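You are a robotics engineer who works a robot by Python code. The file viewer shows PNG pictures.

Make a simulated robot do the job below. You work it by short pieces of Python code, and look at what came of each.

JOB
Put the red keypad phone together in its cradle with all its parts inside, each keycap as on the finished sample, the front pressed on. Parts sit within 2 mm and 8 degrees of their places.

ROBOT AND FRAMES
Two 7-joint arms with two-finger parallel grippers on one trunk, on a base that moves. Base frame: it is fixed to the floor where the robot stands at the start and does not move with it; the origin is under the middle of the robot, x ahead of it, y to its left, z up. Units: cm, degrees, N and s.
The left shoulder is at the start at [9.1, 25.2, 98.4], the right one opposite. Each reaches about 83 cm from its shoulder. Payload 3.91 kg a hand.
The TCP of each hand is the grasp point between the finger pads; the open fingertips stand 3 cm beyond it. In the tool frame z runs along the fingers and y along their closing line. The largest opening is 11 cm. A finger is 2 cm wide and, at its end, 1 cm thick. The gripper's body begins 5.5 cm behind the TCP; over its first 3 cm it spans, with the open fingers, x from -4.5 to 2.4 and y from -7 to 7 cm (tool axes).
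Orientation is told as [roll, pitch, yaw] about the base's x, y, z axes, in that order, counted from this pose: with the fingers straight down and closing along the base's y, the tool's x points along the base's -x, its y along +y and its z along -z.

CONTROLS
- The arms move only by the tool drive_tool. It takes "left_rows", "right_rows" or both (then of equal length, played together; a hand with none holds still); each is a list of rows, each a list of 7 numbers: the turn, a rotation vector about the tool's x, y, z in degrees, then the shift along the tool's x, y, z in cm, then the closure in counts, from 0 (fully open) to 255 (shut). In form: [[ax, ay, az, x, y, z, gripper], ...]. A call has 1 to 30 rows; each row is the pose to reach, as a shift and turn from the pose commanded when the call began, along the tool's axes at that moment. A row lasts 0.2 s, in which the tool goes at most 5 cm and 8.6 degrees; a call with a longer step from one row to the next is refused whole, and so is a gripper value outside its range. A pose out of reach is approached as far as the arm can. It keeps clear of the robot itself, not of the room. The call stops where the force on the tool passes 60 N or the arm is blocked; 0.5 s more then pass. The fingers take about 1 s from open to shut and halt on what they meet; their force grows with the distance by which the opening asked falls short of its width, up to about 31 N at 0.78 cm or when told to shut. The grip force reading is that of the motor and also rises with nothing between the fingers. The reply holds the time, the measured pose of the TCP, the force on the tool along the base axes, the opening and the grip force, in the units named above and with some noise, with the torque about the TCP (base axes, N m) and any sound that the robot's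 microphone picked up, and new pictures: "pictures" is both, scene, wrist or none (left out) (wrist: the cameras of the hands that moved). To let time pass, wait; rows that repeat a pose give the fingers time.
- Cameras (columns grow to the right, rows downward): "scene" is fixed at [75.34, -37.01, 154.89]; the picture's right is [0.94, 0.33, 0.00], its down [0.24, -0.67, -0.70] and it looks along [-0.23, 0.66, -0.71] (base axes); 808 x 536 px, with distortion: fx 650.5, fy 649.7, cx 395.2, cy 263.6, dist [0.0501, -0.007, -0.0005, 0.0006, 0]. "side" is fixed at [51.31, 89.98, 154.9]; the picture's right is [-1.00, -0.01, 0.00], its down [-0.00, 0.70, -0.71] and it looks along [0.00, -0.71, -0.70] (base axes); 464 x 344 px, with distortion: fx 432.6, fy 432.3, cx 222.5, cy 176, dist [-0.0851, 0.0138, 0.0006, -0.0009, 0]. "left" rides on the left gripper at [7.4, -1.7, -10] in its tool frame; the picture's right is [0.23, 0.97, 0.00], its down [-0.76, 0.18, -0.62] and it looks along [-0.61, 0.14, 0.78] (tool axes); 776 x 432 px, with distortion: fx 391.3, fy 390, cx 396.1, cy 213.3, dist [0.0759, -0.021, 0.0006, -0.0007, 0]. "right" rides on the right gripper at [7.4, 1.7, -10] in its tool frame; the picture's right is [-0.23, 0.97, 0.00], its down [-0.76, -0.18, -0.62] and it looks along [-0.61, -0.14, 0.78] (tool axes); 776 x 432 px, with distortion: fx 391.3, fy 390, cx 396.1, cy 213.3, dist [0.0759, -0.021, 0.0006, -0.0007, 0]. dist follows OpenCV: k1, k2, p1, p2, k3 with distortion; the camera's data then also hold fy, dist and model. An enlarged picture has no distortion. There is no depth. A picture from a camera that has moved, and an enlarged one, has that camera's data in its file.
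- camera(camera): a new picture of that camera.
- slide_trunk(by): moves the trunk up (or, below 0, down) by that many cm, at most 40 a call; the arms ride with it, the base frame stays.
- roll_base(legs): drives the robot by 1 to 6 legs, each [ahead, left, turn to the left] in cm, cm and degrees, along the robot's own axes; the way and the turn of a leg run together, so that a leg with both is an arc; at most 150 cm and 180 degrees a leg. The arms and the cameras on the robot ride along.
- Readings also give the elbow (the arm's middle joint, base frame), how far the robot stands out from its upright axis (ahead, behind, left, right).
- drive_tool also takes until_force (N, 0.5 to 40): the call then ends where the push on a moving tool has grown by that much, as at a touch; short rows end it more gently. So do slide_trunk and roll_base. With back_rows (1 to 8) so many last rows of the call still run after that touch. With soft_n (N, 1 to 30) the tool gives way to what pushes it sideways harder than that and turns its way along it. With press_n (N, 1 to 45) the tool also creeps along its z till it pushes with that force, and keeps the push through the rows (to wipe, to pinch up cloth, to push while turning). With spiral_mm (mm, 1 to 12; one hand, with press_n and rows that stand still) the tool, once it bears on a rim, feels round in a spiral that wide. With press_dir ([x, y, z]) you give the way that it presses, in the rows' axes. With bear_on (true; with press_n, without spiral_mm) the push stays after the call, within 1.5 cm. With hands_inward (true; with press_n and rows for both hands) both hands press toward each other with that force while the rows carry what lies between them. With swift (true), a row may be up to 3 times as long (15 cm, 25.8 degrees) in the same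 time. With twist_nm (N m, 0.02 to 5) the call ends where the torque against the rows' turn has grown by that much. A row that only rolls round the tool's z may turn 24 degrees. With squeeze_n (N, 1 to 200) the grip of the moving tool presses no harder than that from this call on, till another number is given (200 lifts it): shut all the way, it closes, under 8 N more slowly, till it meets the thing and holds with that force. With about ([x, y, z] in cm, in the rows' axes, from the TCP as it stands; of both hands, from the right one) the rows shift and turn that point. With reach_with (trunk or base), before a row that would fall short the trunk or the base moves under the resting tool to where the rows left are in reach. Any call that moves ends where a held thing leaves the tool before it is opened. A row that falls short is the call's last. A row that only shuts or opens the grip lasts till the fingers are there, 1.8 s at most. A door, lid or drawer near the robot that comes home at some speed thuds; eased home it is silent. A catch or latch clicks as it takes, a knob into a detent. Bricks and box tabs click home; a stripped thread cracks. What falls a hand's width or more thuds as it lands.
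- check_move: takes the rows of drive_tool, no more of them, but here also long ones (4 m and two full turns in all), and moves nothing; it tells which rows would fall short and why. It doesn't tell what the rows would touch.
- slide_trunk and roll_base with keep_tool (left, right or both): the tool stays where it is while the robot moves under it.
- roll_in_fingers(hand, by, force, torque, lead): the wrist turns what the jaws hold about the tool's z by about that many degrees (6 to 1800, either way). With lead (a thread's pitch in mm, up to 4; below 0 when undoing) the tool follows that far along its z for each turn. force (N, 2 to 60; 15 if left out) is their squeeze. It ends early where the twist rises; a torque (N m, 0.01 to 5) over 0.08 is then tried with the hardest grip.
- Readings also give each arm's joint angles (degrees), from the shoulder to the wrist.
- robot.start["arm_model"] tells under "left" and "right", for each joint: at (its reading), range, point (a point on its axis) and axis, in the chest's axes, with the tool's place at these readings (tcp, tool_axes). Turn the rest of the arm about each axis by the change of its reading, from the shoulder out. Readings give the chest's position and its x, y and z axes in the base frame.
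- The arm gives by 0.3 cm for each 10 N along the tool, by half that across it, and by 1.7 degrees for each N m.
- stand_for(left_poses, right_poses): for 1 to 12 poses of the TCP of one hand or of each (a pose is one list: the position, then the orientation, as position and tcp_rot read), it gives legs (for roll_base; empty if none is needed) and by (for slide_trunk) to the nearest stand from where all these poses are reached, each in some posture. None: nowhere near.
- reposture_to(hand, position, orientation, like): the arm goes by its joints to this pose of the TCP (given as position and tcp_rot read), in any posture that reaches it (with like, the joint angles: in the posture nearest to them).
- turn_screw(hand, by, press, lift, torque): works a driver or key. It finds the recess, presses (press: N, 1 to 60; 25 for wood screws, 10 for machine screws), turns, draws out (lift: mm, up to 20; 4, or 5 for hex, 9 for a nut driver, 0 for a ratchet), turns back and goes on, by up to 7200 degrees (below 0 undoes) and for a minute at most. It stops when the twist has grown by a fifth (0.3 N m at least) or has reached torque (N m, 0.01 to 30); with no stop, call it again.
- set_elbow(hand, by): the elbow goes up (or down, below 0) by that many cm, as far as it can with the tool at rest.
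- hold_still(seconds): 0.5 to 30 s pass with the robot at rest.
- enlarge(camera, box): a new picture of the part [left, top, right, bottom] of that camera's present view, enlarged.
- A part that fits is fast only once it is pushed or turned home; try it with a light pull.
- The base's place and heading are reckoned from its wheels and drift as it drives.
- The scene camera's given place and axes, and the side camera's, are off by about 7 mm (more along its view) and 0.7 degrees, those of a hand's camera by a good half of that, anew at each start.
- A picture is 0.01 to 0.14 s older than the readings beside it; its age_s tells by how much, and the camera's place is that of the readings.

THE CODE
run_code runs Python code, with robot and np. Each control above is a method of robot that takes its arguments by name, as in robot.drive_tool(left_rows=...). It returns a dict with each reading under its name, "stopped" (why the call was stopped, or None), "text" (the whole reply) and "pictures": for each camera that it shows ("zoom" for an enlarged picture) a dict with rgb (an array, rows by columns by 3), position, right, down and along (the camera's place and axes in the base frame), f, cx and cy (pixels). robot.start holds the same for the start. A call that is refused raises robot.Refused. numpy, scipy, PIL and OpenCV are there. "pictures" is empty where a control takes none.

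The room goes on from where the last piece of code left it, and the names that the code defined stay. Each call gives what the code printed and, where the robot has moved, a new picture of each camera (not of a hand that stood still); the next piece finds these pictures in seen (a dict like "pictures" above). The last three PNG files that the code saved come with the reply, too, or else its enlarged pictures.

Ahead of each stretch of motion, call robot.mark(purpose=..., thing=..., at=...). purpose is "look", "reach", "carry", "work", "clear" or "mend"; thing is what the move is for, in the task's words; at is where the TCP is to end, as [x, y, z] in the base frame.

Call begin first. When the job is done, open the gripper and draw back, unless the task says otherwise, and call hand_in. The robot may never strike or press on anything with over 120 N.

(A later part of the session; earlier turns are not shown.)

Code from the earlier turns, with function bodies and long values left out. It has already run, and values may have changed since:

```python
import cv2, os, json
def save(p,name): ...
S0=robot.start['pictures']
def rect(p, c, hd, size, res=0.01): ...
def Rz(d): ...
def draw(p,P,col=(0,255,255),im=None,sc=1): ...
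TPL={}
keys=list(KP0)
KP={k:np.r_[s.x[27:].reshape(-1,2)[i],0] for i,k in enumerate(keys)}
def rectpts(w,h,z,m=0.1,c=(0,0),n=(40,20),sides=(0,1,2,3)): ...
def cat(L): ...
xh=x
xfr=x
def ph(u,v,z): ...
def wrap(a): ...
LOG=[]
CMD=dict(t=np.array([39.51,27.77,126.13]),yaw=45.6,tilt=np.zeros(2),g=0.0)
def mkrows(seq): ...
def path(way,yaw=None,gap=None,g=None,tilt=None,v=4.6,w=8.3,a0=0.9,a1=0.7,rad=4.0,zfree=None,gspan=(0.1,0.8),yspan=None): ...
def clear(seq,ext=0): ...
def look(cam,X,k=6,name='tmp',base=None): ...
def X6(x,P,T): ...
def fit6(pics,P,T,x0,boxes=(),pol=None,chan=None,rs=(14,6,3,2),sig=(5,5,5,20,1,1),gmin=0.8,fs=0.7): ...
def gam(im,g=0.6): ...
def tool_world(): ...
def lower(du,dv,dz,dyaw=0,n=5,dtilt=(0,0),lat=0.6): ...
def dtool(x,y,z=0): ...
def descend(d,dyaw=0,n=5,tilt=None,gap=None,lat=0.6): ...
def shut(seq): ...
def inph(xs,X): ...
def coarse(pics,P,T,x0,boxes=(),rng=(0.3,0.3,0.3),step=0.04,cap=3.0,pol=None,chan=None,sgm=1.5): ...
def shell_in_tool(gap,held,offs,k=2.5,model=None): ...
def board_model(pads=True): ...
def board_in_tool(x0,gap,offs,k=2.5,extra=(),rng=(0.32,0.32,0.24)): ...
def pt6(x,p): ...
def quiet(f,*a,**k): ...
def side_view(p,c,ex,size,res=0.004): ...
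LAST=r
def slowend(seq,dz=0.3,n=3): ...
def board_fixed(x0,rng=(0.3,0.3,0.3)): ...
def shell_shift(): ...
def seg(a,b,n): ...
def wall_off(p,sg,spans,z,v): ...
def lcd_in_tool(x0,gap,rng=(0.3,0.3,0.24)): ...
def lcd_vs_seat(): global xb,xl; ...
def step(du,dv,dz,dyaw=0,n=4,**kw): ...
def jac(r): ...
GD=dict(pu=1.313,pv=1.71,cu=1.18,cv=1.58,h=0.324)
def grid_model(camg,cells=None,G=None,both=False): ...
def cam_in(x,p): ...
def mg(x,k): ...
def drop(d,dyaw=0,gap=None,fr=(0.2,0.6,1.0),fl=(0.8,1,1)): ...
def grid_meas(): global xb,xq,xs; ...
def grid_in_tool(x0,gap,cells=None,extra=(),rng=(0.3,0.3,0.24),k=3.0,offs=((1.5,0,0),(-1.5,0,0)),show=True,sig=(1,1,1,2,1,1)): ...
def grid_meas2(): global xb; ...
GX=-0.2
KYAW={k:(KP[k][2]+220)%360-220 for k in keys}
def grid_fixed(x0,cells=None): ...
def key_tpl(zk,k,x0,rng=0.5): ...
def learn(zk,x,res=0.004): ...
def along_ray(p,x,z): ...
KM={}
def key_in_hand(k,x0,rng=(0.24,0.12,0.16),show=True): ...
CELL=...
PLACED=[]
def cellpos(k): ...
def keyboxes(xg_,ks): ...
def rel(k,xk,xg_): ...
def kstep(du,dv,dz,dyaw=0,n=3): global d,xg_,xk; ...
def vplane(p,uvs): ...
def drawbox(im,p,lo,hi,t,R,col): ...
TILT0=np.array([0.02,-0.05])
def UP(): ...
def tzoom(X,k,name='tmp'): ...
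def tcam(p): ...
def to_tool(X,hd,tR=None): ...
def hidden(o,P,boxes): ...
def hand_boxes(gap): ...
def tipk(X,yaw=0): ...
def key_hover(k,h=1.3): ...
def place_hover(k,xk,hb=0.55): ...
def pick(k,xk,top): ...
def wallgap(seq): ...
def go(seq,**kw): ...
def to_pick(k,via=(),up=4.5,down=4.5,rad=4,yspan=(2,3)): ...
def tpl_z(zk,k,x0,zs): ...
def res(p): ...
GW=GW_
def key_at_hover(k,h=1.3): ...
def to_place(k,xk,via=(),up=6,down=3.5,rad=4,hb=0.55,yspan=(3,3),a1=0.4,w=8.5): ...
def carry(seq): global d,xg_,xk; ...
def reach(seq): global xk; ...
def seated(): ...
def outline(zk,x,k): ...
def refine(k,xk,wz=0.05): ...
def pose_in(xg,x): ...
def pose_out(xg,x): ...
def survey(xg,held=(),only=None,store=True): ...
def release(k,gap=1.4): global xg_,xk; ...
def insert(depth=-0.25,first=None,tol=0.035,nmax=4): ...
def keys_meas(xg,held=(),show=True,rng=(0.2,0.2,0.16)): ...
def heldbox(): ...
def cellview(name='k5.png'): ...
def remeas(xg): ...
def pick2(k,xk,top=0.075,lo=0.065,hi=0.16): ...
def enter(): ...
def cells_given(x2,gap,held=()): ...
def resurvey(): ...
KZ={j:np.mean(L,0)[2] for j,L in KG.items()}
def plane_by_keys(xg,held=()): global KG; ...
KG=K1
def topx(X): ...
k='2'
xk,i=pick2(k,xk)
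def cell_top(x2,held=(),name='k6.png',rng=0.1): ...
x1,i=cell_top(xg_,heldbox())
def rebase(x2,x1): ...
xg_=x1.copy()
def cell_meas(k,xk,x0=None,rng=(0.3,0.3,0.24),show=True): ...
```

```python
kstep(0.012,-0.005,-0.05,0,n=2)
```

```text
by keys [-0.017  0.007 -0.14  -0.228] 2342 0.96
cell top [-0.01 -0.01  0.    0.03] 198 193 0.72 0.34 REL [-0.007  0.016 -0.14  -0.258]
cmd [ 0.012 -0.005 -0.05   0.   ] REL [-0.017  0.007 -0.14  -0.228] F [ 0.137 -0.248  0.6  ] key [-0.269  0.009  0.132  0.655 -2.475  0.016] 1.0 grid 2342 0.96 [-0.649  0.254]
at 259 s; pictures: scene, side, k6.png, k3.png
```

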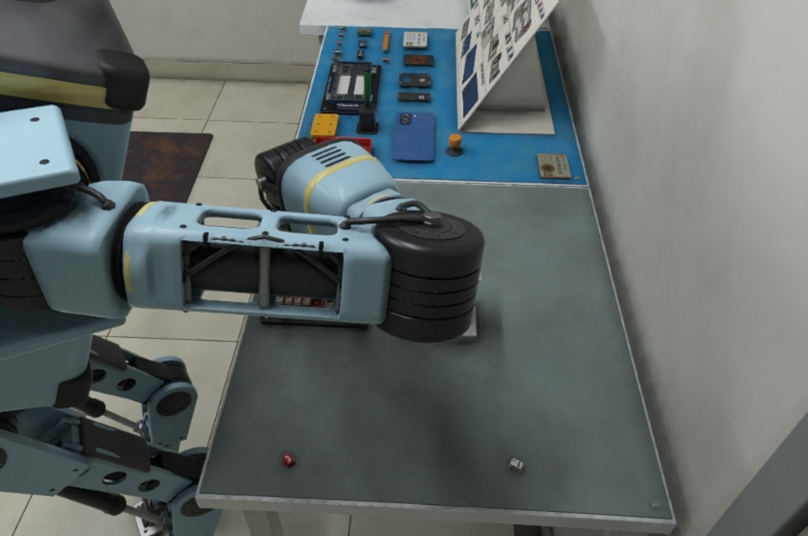

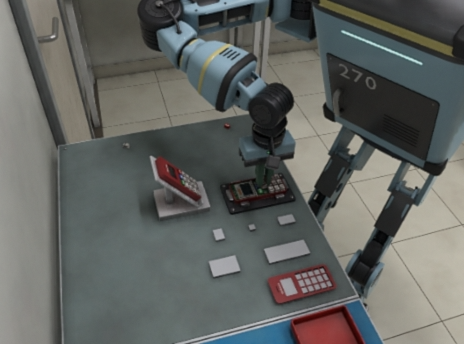

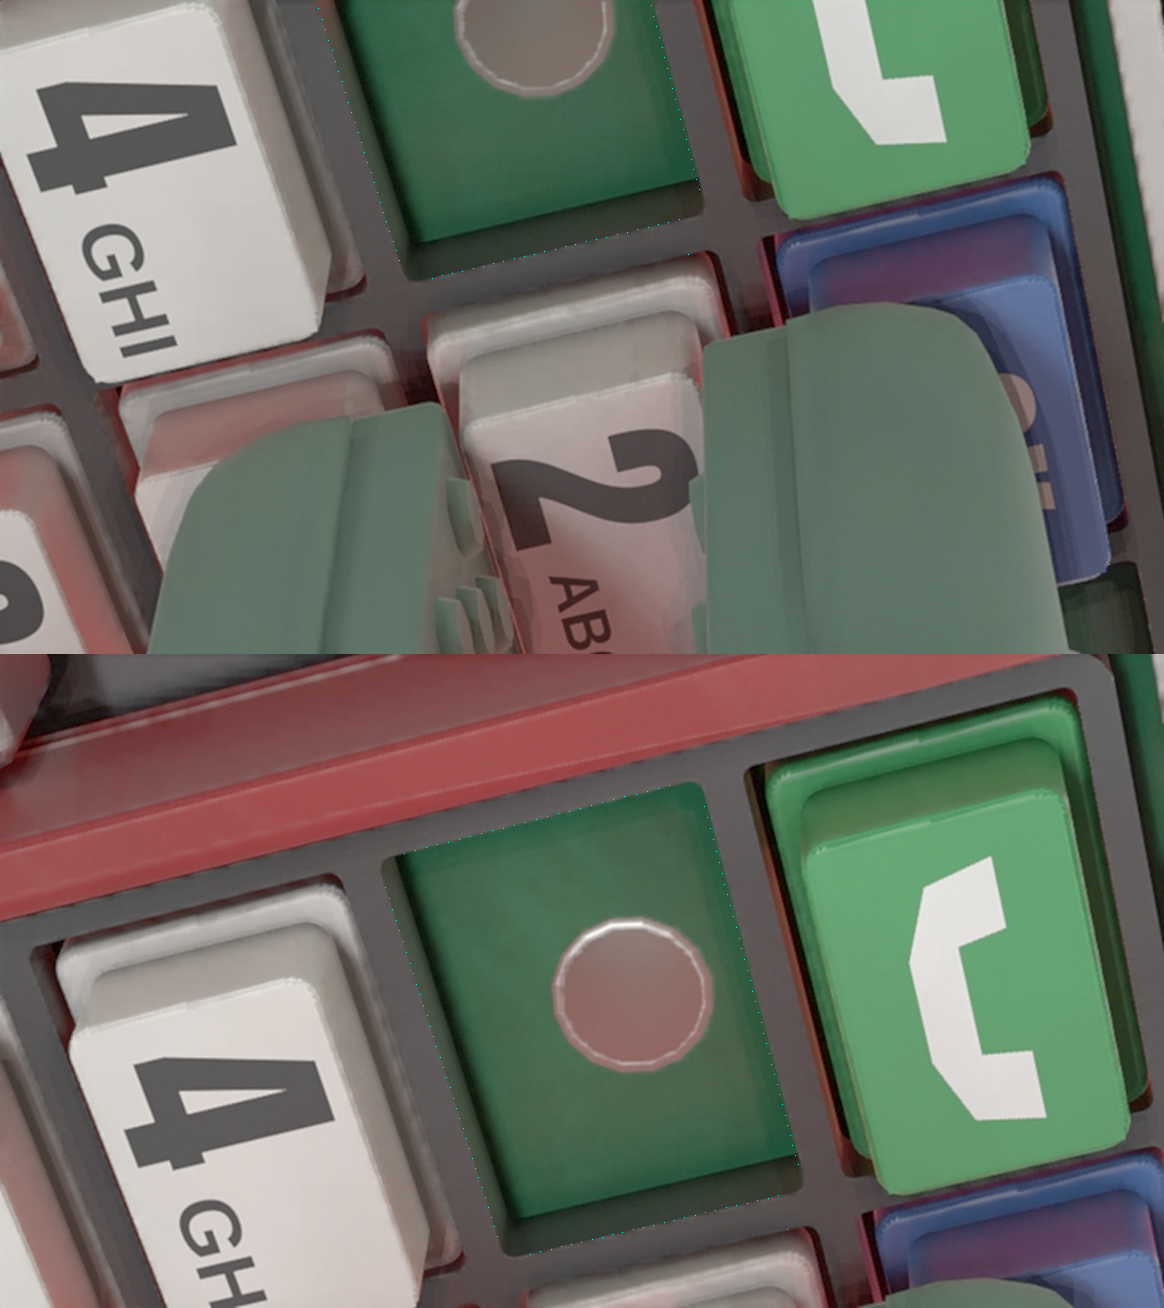

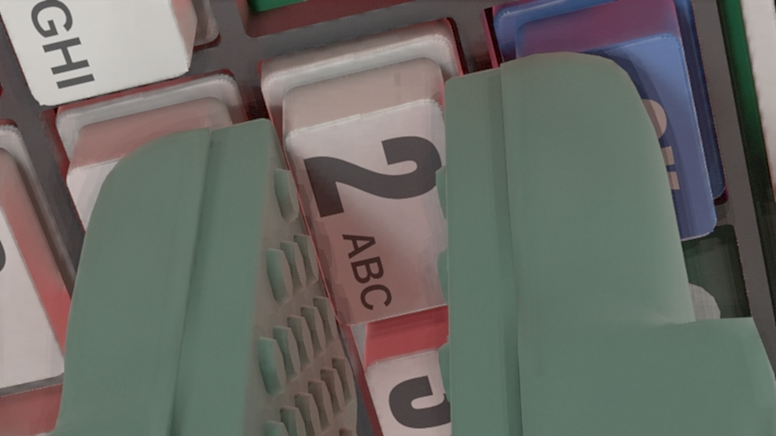

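```python
release(k);assert seated()
k='1';x1,i=cell_top(xg_)
if i['n']>100 and i['inl']>0.6: rebase(xg_,x1);xg_=x1
K1,dz=plane_by_keys(xg_);KG.update(K1);KZ['2']=K1['2'][0][2]
for via in [(),(ph(5,-8,89),),(ph(9,-13,89),),(ph(10,-16,89),)]:
    seq=to_pick(k,via,rad=8);tx=robot.check_move(right_rows=mkrows(seq))['text'];print(len(seq),clear(seq),wallgap(seq),tx[:100])
    if 'every' in tx and clear(seq)>2.5: break
reach(seq);xk0=xk.copy();xk=refine(k,xk,0.04)
```

```text
t259.1 pos[41.9, 20.55, 86.17] rot[0.0, -0.1, -74.5] F[-0.1, 0.1, 0.4] gap1.41 gf0.0 q[110, 34, -109, 131, -107, 76, 40] trunk9.0  err [ 0.127  0.123 -0.097] {'left_mean force': [-0.28, 0.01, 0.13], 'right_mean force': [0.18, 0.34, 0.11], "right joints allow a turn about the tool's z of": [150.0, -220.0]}
in hand [-0.274 -0.01  -0.038  1.222 -0.072 -0.078] 356 0.06 1.0
seat [-0.011  0.01  -0.351  0.263]
cell top [-0.001 -0.008  0.001 -0.052] 96 90 0.69 0.27 REL [-0.009 -1.692 -0.351  0.316]
green vis 1.00 [ 0.035 -0.032  0.527  0.112  0.181  0.203] 356 1.0
4 vis 1.00 [ 0.039 -0.026  0.55   0.219  0.611  1.04 ] 356 1.0
* vis 1.00 [ 0.003 -0.015  0.49   0.135 -0.055  0.815] 356 1.0
0 vis 1.00 [-0.01  -0.024  0.463  0.146  0.357  0.716] 356 1.0
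8 vis 0.73 [-0.    -0.046  0.469  0.077  0.408  0.63 ] 241 1.0
7 vis 1.00 [ 0.022 -0.045  0.511  0.173 -0.056  0.482] 356 1.0
3 vis 0.91 [-0.017 -0.058  0.415 -0.112  0.274  0.372] 325 1.0
2 vis 1.00 [-0.012  0.003  0.53   0.26   0.124  0.439] 356 1.0
19 4.18 9.82 every row is in reach
t263.6 pos[76.23, 4.68, 85.21] rot[-0.1, 0.2, 171.6] F[0.3, 0.3, -0.9] gap2.16 gf0.1 q[111, 74, -107, 97, -94, 70, 78] trunk9.0  err [ 0.018  0.017 -0.116] {"right joints allow a turn about the tool's z of": [90.0, -250.0]}
1 tpl 0.974 [-0.196  0.122 -1.306 -0.016] z cmd/read/(map)/scale [-1.3, -1.25, -1.34]
outline z -1.264 inl 0.89 diff [ 0.002 -0.02   0.455]
at 264 s; pictures: scene, right, side, k4.png, k6.png, k1.png
```

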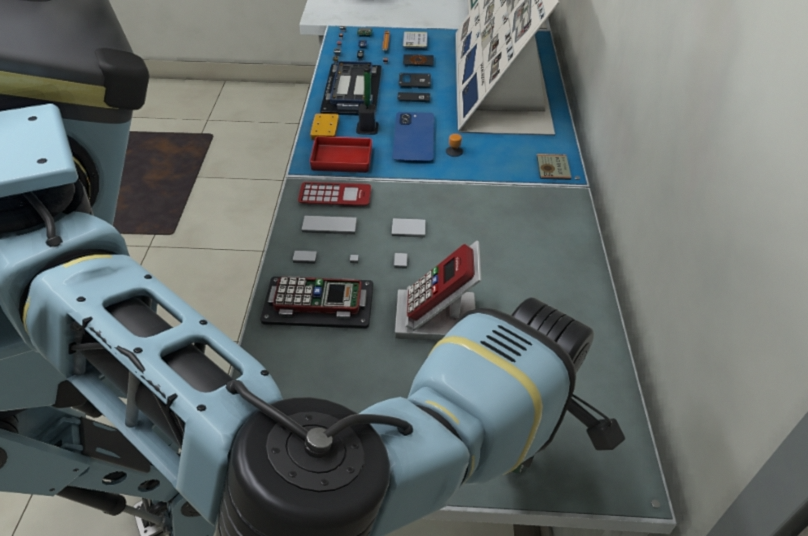

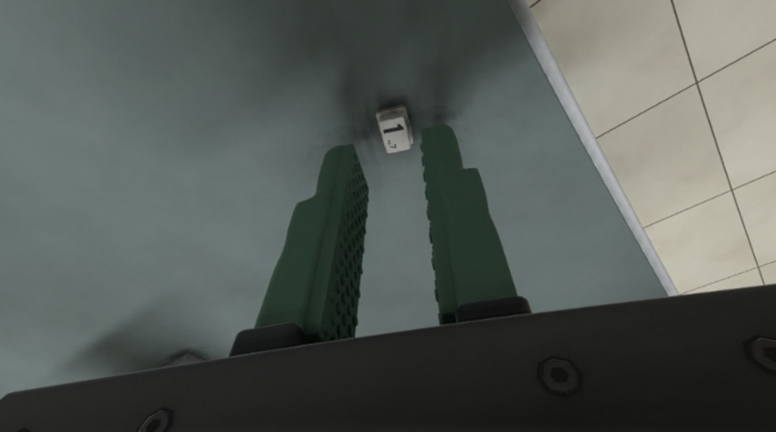

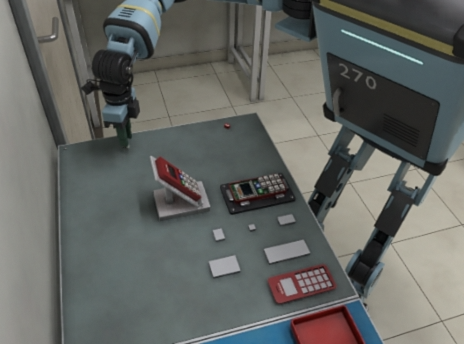

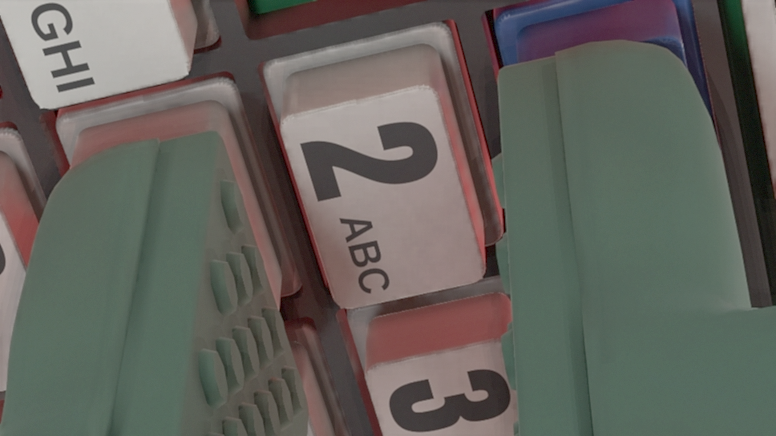

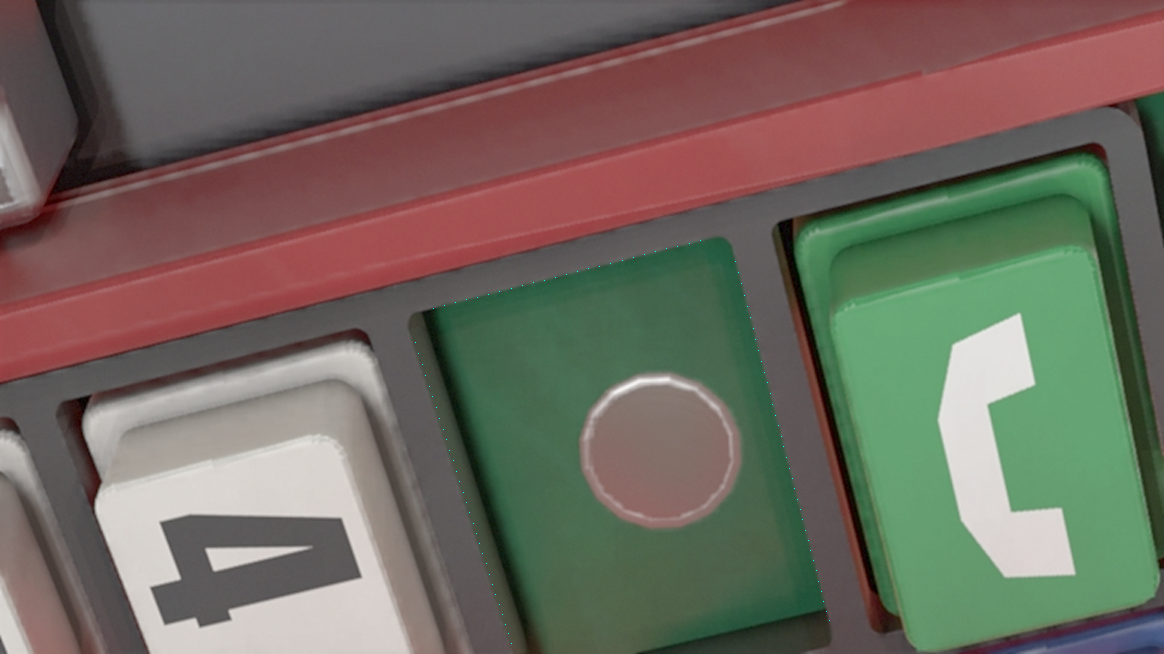

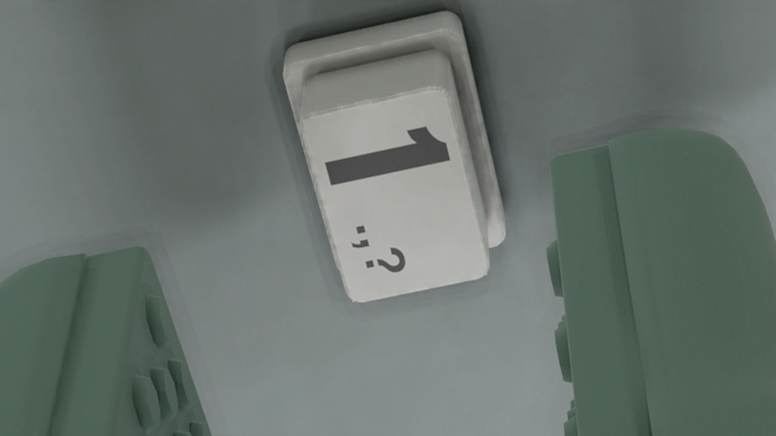

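```python
a=look('scene',GW[:3]);save(gam(a['rgb']),'k7.png')
xk,i=pick2(k,xk)
OFFK=(-0.26,-0.02,0)
seq=to_place(k,xk,(ph(9,-13,89),),up=6,rad=8,hb=0.55);print(len(seq),clear(seq))
i=carry(seq);cellview();save(gam(a['rgb']),'k7.png')
```

```text
t264.9 pos[76.29, 4.62, 83.97] rot[0.2, -0.1, 171.7] F[-0.4, -0.9, 1.2] gap1.85 gf0.0 q[109, 73, -107, 96, -94, 69, 78] trunk9.0  err [0.094 0.071 0.012] {"right joints allow a turn about the tool's z of": [90.0, -250.0]}
in hand [-0.233 -0.029  0.028  0.174 -0.277  0.28 ] 356 0.04 1.0
t266.0 pos[76.36, 4.68, 83.8] rot[0.2, -0.1, 171.7] F[-0.6, 0.4, 0.2] gap0.84 gf20.3 q[109, 73, -107, 96, -94, 68, 78] trunk9.0  err [ 0.164  0.131 -0.075] {"right joints allow a turn about the tool's z of": [90.0, -250.0]}
in hand [-0.229 -0.019  0.148  0.473  0.178  0.08 ] 306 0.04 1.0
21 4.74
t270.6 pos[41.21, 22.29, 86.99] rot[0.0, 0.1, -75.0] F[0.9, -0.3, 0.5] gap0.84 gf8.1 q[111, 31, -108, 129, -105, 77, 41] trunk9.0  err [-0.128  0.201  0.104] {"right joints allow a turn about the tool's z of": [140.0, -210.0]}
in hand [-0.231 -0.019  0.153  0.454  0.436 -0.089] 297 0.07 1.0
  by keys [-0.03  -0.001  0.605 -1.099] 977 0.99
cell top [-0.078 -0.014 -0.001 -0.121] 31 33 1.0 0.14 REL [ 0.044  0.016  0.606 -0.979]
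REL [-0.03  -0.001  0.605 -1.099]
at 271 s; pictures: scene, right, side, k2.png, k5.png, k7.png
```

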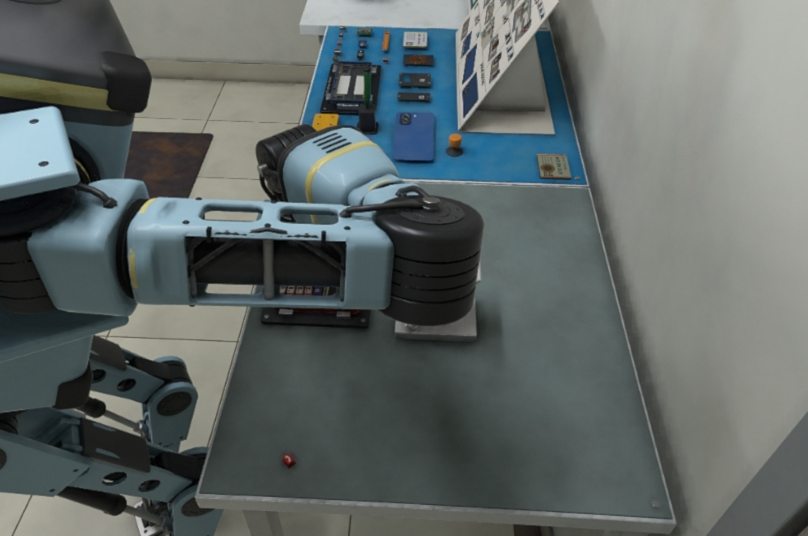

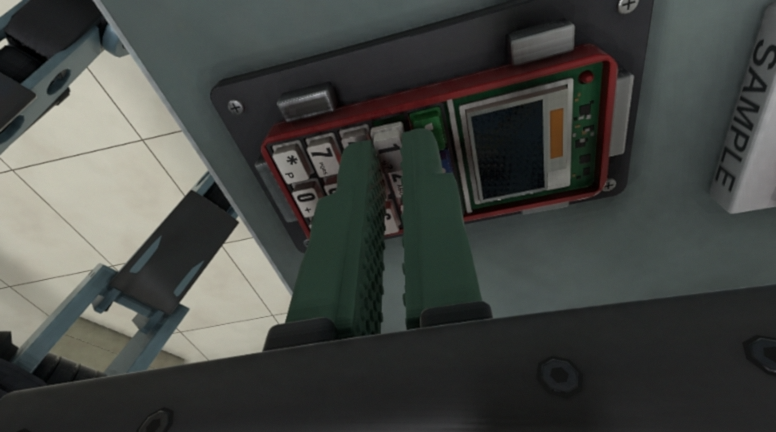

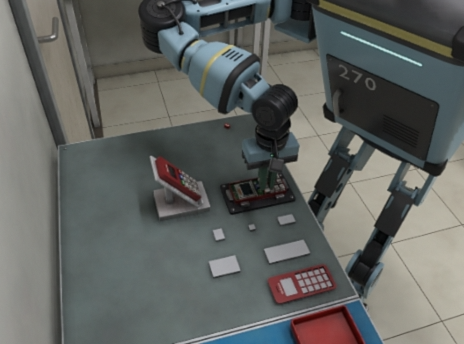

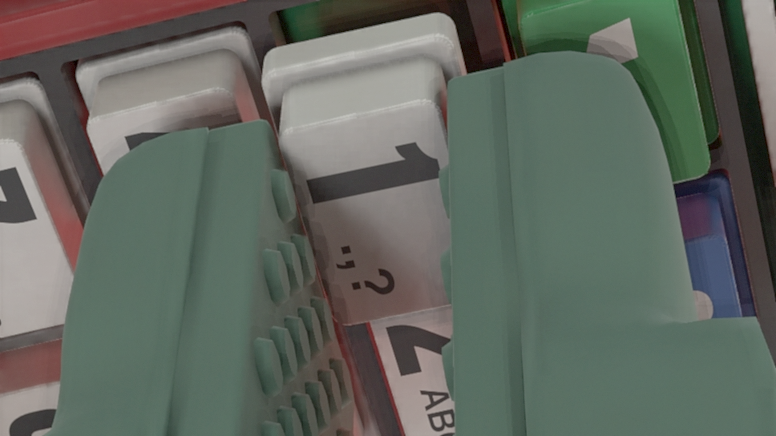

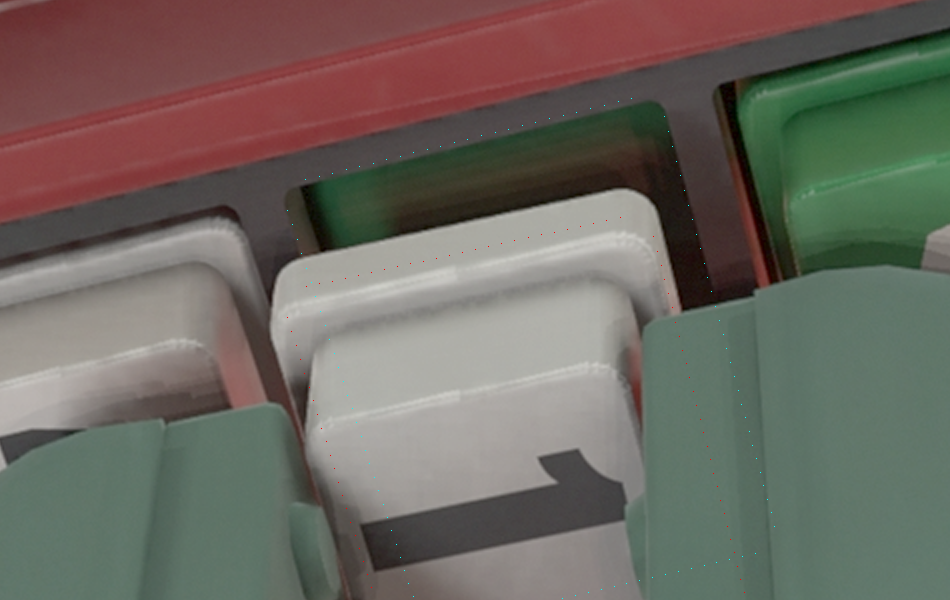

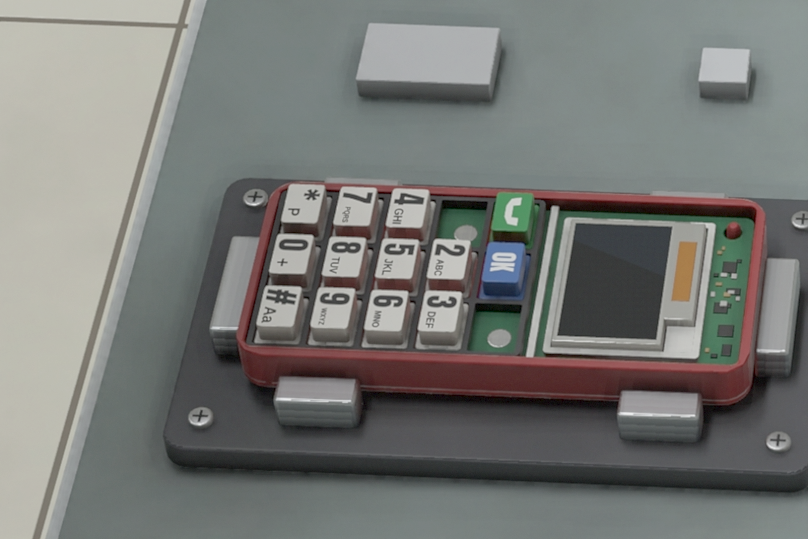

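```python
zk=tcam(tzoom([GX,0,0],6,'r_key2'))
def body_overlay(zk,x,name):
    im=cv2.resize(gam(zk['rgb']),None,fx=2.5,fy=2.5,interpolation=cv2.INTER_CUBIC)
    for (w_,h_,z_),col in [((1.298,0.902,0),(0,255,255)),((1.49,1.085,-0.82),(255,0,0)),((1.49,1.085,-0.62),(255,255,0))]:
        im=draw(zk,X6(x,*rectpts(w_,h_,z_,0.05,n=(70,50)))[0],col=col,im=im,sc=2.5)
    save(np.ascontiguousarray(im[0:900,550:1300]),name)
body_overlay(zk,xk,'k5.png')
b=gam(np.ascontiguousarray(cv2.resize(TPL[k],None,fx=2.5,fy=2.5)).astype(np.uint8));h_,w_=b.shape[:2];cv2.rectangle(b,(int(w_/2-162),int(h_/2-113)),(int(w_/2+162),int(h_/2+113)),(255,0,0),1)
a=gam(np.ascontiguousarray(rect(zk,xk[:3],xk[3],(1.8,1.2),0.004)).astype(np.uint8));h_,w_=a.shape[:2];cv2.rectangle(a,(int(w_/2-162),int(h_/2-113)),(int(w_/2+162),int(h_/2+113)),(255,0,0),1)
o_=np.zeros((max(a.shape[0],b.shape[0]),a.shape[1]+b.shape[1],3),np.uint8);o_[:a.shape[0],:a.shape[1]]=a;o_[:b.shape[0],a.shape[1]:]=b;save(o_,'k6.png')
```

```text
at 271 s; pictures: k5.png, k6.png
```

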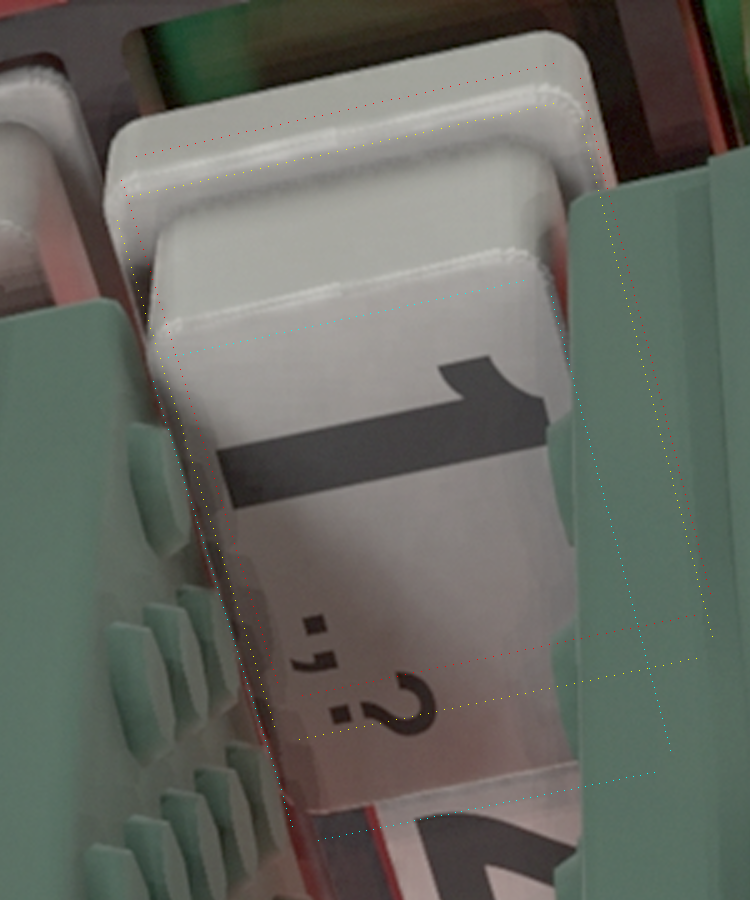

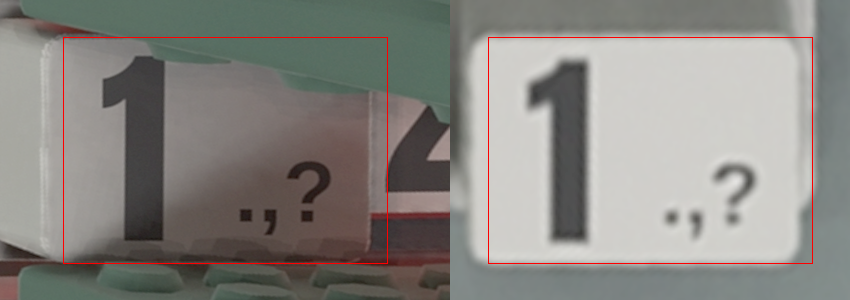

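```python
KM[k]=(KM[k][0]+[0.072,0,0],KM[k][1]);xk[0]-=0.072;xk,i=key_in_hand(k,xk,rng=(.04,.04,.04));d=rel(k,xk,xg_);print(d)
def cell_meas(k,xk,x0=None,rng=(0.3,0.3,0.24),show=True):
    x0=to_tool(GW[:3],GW[3]) if x0 is None else x0
    held=[((xk[0]-0.78,-0.57,xk[2]-0.92),(xk[0]+0.78,0.57,xk[2]+0.02))]
    return keys_meas(x0,held,show=False,rng=rng)
kstep(0.0,-0.045,-0.46,0.6);cellview()
```

```text
in hand [-0.301 -0.02   0.15   0.445  0.412 -0.111] 298 0.06 1.0
[-0.029  0.069  0.604 -1.108]
cmd [ 0.    -0.045 -0.46   0.6  ] REL [ 0.043 -0.026  0.055 -0.109] F [ 0.081 -0.44  -0.5  ] key [-0.3   -0.02   0.147  0.437  0.293 -0.047] 1.0 grid 1212 1.0 [-0.721  0.257]
at 272 s; pictures: scene, right, side, k3.png, k5.png
```

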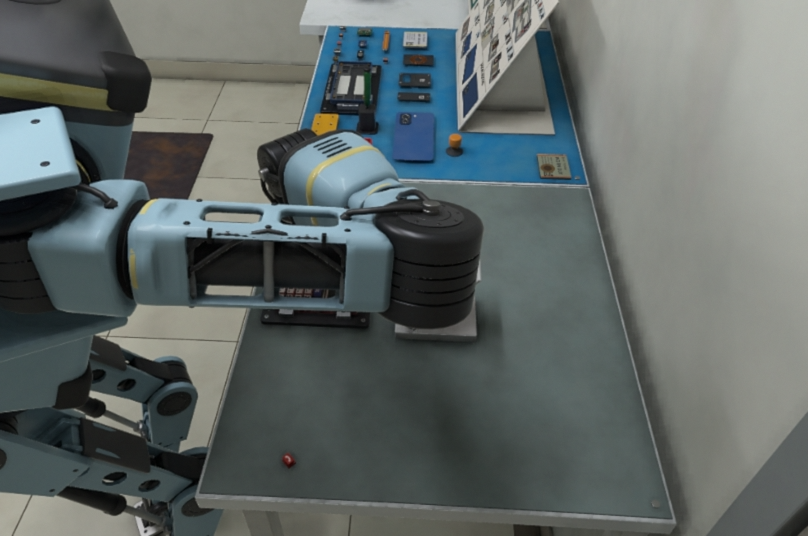

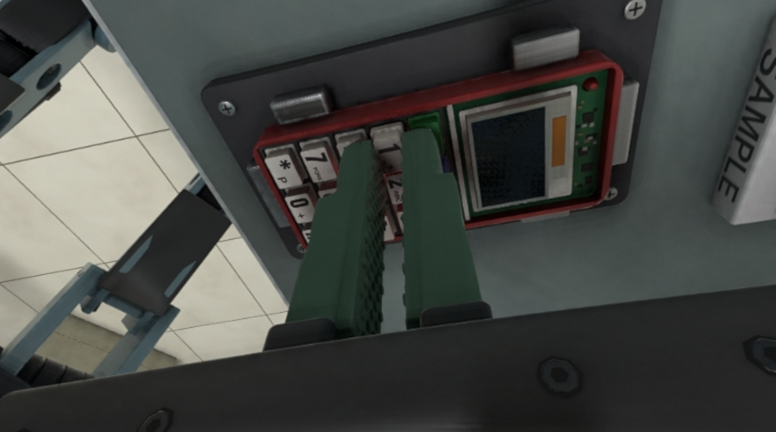

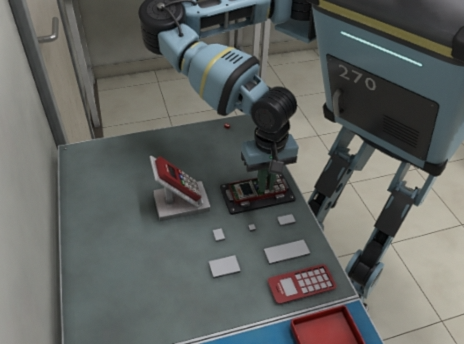

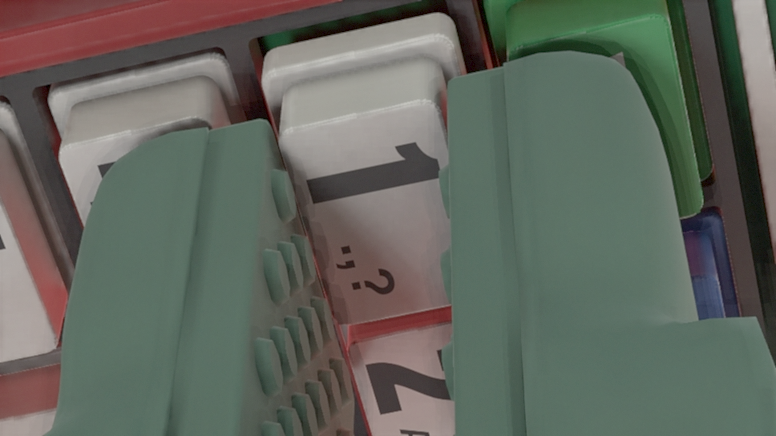

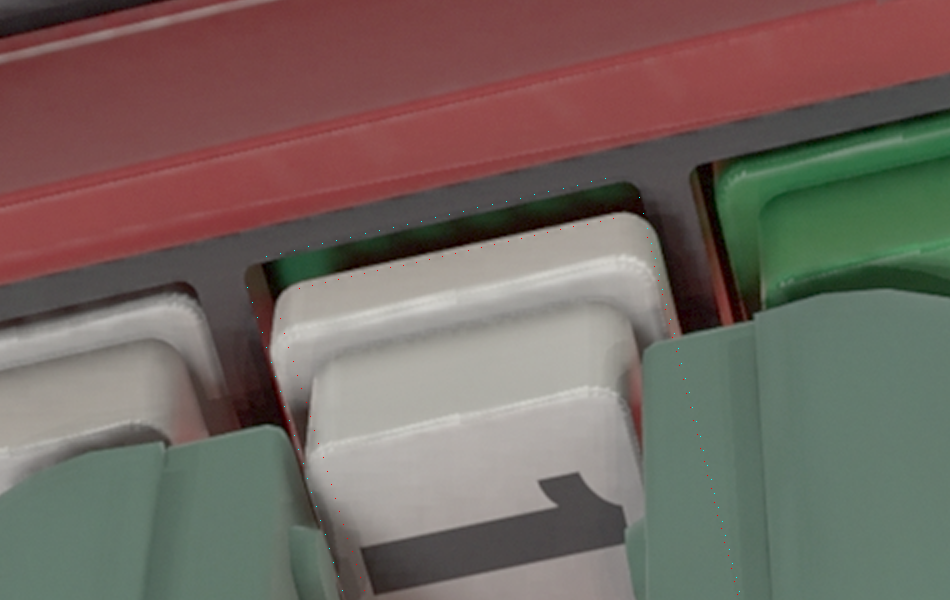

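```python
kstep(-0.015,0.0,-0.19,0,n=4)
```

```text
cmd [-0.015  0.    -0.19   0.   ] REL [ 0.061 -0.033 -0.174 -0.198] F [-0.894 -0.575  0.3  ] key [-0.299 -0.02   0.146  0.439  0.297 -0.074] 1.0 grid 1204 0.99 [-0.54   0.207]
at 273 s; pictures: scene, side, k3.png
```

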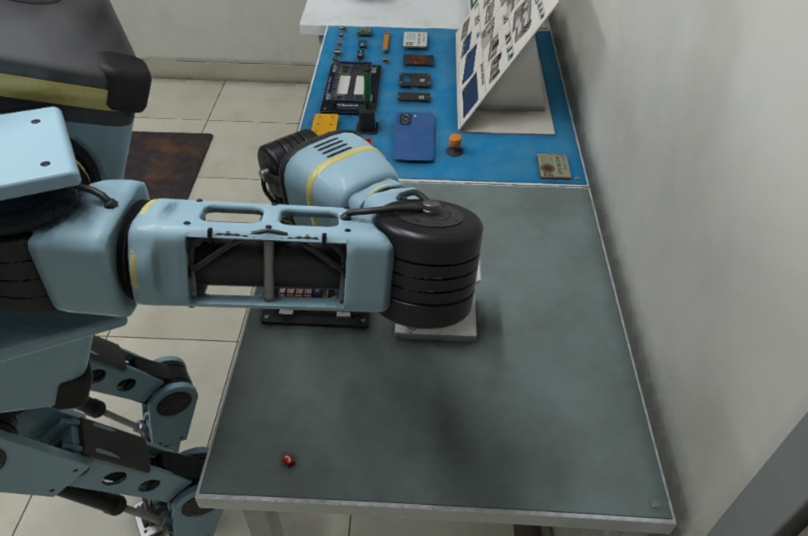

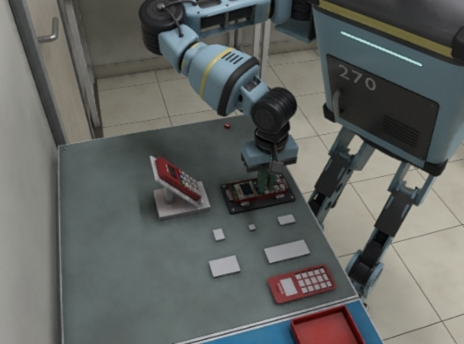

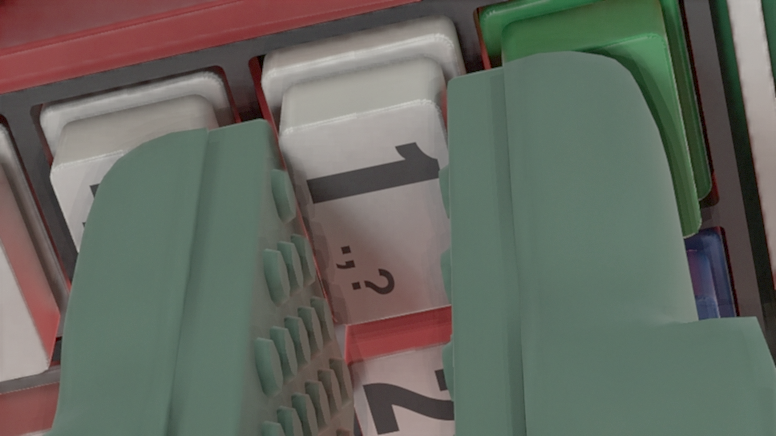

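```python
release(k);assert seated()
K1,dz=plane_by_keys(xg_);KG.update(K1);KZ['1']=K1['1'][0][2]
k='red'
for tl_,yw_ in [(0,-29.3),(10,-29.3),(15,-29.3),(-10,150.7),(-15,150.7),(-10,-209.3),(-15,-209.3),(20,-29.3),(-20,-209.3)]:
    TL=tl_;KYAW['red']=yw_
    hov,y=key_hover(k);seq=path([CMD['t']+[0,0,3],ph(7,-8,88.5),ph(6,-20,88),hov+[0,0,1.5],hov,hov-[0,0,1.4]],yaw=y,tilt=TILT0+[0,TL],rad=4,yspan=(2,5),w=8.3)
    if len(seq)>30: seq=seq[::2]+[seq[-1]]
    print(tl_,yw_,len(seq),robot.check_move(right_rows=mkrows(seq))['text'][:260])
TL=0.;KYAW['red']=KP['red'][2]
print({a:b for a,b in LAST.items() if a not in('pictures','text')})
```

```text
t273.2 pos[41.4, 21.92, 86.14] rot[0.2, 0.2, -74.0] F[0.5, 0.7, -0.4] gap1.37 gf0.1 q[110, 31, -108, 128, -106, 76, 40] trunk9.0  err [ 0.064 -0.122 -0.096] {'left_mean force': [-0.09, 0.45, -0.42], 'right_mean force': [-0.08, -0.02, 0.21], "right joints allow a turn about the tool's z of": [150.0, -210.0]}
in hand [-0.273 -0.082 -0.141  0.299 -0.174 -0.114] 356 0.04 1.0
seat [-0.009 -0.05  -0.444 -0.106]
* vis 1.00 [-0.014 -0.041  0.447  0.176  0.28   0.892] 356 1.0
7 vis 0.98 [ 0.011 -0.06   0.487  0.165  0.274  0.698] 327 1.0
3 vis 0.72 [-0.029 -0.096  0.378 -0.074  0.557  0.518] 265 1.0
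2 vis 0.98 [-0.01  -0.016  0.505  0.314  0.417  0.605] 352 1.0
1 vis 1.00 [-0.014 -0.061  0.436 -0.097  0.388  0.828] 356 1.0
0 -29.3 14 right hand would fall short: row 9, 10, 11, 12, 13, 14 (row 9: joint 4 at its end (1 is at the shoulder); short by 1.3 cm and 2.0 degrees; the last pose is in reach with the trunk moved by 5.0 cm; with reach_with the robot looks for a place from which the rows
10 -29.3 14 right hand would fall short: row 10, 11, 12, 13, 14 (row 10: joint 4 at its end (1 is at the shoulder); short by 1.1 cm and 2.0 degrees; the last pose is in reach with the trunk moved by 5.0 cm; with reach_with the robot looks for a place from which the rows a
15 -29.3 14 every row is in reach
-10 150.7 18 right hand would fall short: row 13, 14, 15, 16, 17, 18 (row 13: joint 3, 4, 7 at its end (1 is at the shoulder); short by 1.9 cm and 13.0 degrees; the last pose is in reach with the trunk moved by 5.0 cm; with reach_with the robot looks for a place from which
-15 150.7 18 right hand would fall short: row 12, 13, 14, 15, 16, 17, 18 (row 12: joint 4 at its end (1 is at the shoulder); short by 1.9 cm and 13.0 degrees; another posture of the arm reaches the last pose; with reach_with the robot looks for a place from which the rows 
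-10 -209.3 22 right hand would fall short: row 18, 19, 20, 21, 22 (row 18: joint 4 at its end (1 is at the shoulder); short by 1.1 cm and 4.0 degrees; the last pose is in reach with the trunk moved by 5.0 cm; with reach_with the robot looks for a place from which the rows a
-15 -209.3 22 right hand would fall short: row 19 (row 19: joint 4 at its end (1 is at the shoulder); short by 0.6 cm and 1.0 degrees; another posture of the arm reaches the last pose; with reach_with the robot looks for a place from which the rows are in reach)
20 -29.3 14 every row is in reach
-20 -209.3 22 every row is in reach
{'stopped': None, 'time_s': 273.2, 'left_position': [8.91, 53.53, 130.5], 'left_tcp_rot': [0.1, -0.1, 45.7], 'left_ft_force': [0.7, 0.7, 0.2], 'left_mean force': [-0.09, 0.45, -0.42], 'left_ft_torque': [-0.03, 0.03, 0.0], 'left_finger_gap': 11.0, 'left_grip_force': 0.0, 'left_joint angles': [27.6, 133.1, 29.3, 103.5, 141.3, -103.6, 30.8], 'left_elbow': [-18.93, 44.15, 140.05], 'right_position': [41.4, 21.92, 86.14], 'right_tcp_rot': [0.2, 0.2, -74.0], 'right_ft_force': [0.5, 0.7, -0.4], 'right_mean force': [-0.08, -0.02, 0.21], 'right_ft_torque': [-0.01, -0.01, 0.0], 'right_finger_gap': 1.37, 'right_grip_force': 0.1, 'right_joint angles': [110.5, 31.0, -108.3, 128.5, -105.7, 76.3, 39.6], 'right_elbow': [64.09, 2.82, 113.18], "right joints allow a turn about the tool's z of": [150.0, -210.0], 'trunk travel left (down, up)': [-42.4, 9.0], 'robot x, y, heading': [10.48, 5.49, 45.7], 'stands out': [42.3, 28.1, 56.6, 46.9], 'chest position': [13.56, 8.08, 117.01], 'chest axes': [[0.6365, 0.6515, -0.4128], [-0.7153, 0.6988, 0.0], [0.2885, 0.2953, 0.9108]]}
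at 273 s; pictures: scene, right, side, k4.png
```

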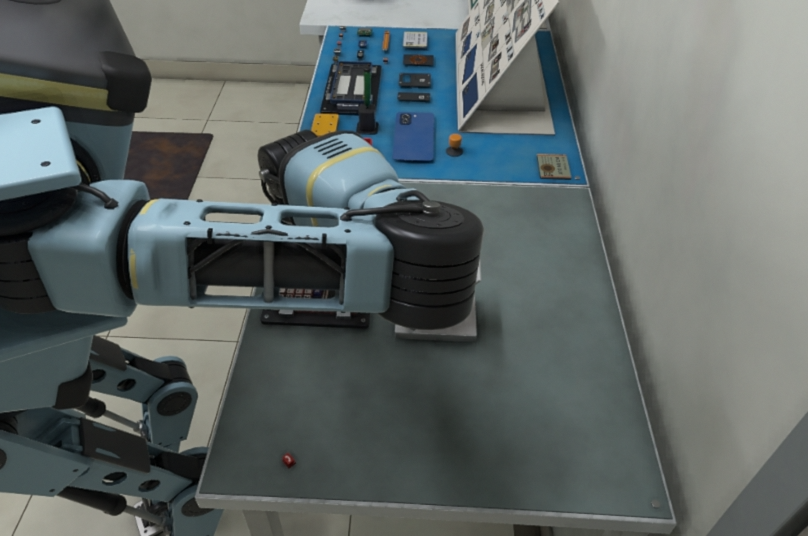

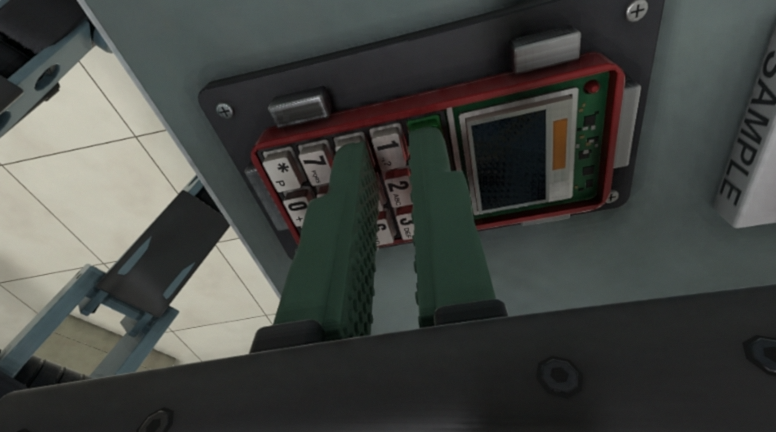

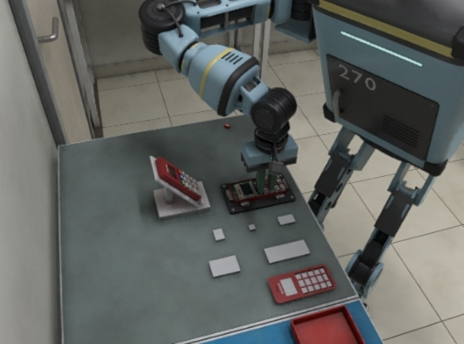

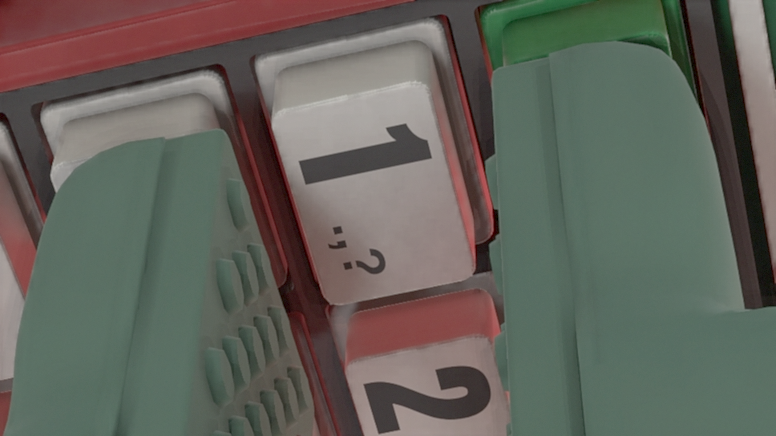

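```python
hov,y=key_hover('red');XF=np.r_[xh[:2],81.08]+Rz(16.09)@[2.507,0,0];print(hov,XF,xh,xfr)
def P6_(t,y): return [float(a) for a in t]+[0.,0.,float(wrap(y))]
for yf in(-164,16):
    poses=[P6_(hov+[0,0,2.5],y),P6_(hov,y),P6_(hov-[0,0,1.5],y),P6_(ph(0,-1.7,86),-74),P6_(XF+[0,0,2.9],yf),P6_(XF+[0,0,8],yf),P6_(ph(0,0,86),yf),P6_(ph(-5.5,-2.5,86),yf),P6_(ph(5.5,2.5,86),yf)]
    r_=robot.stand_for(right_poses=poses);print(yf,r_['text'])
print([(l[1]['chest position'],l[1]['trunk travel left (down, up)']) for l in LOG[:2]], S0.keys(), robot.start['chest position'],robot.start['chest axes'],robot.start['trunk travel left (down, up)'])
```

```text
[50.26  -3.918 85.338] [35.583 45.409 81.08 ] [33.174 44.714 16.093 81.036  1.309  1.701  0.996  1.376] [ 2.507  0.015 81.079 12.552  5.774]
-164 legs: [[-7.5, 7.5, 0.0], [0.0, 0.0, 15.0]]
by: 0.0
16 legs: [[-7.5, 7.5, 0.0], [0.0, 0.0, 15.0]]
by: 0.0
[([13.51, 7.98, 117.09], [-42.2, 9.2]), ([13.52, 7.99, 117.09], [-42.4, 9.0])] dict_keys(['scene', 'right', 'left', 'side']) [7.5, 0.02, 99.57] [[0.8028, 0.0, -0.5962], [0.0, 1.0, 0.0], [0.5962, 0.0, 0.8028]] [-24.3, 27.2]
at 273 s; pictures: scene, side
```

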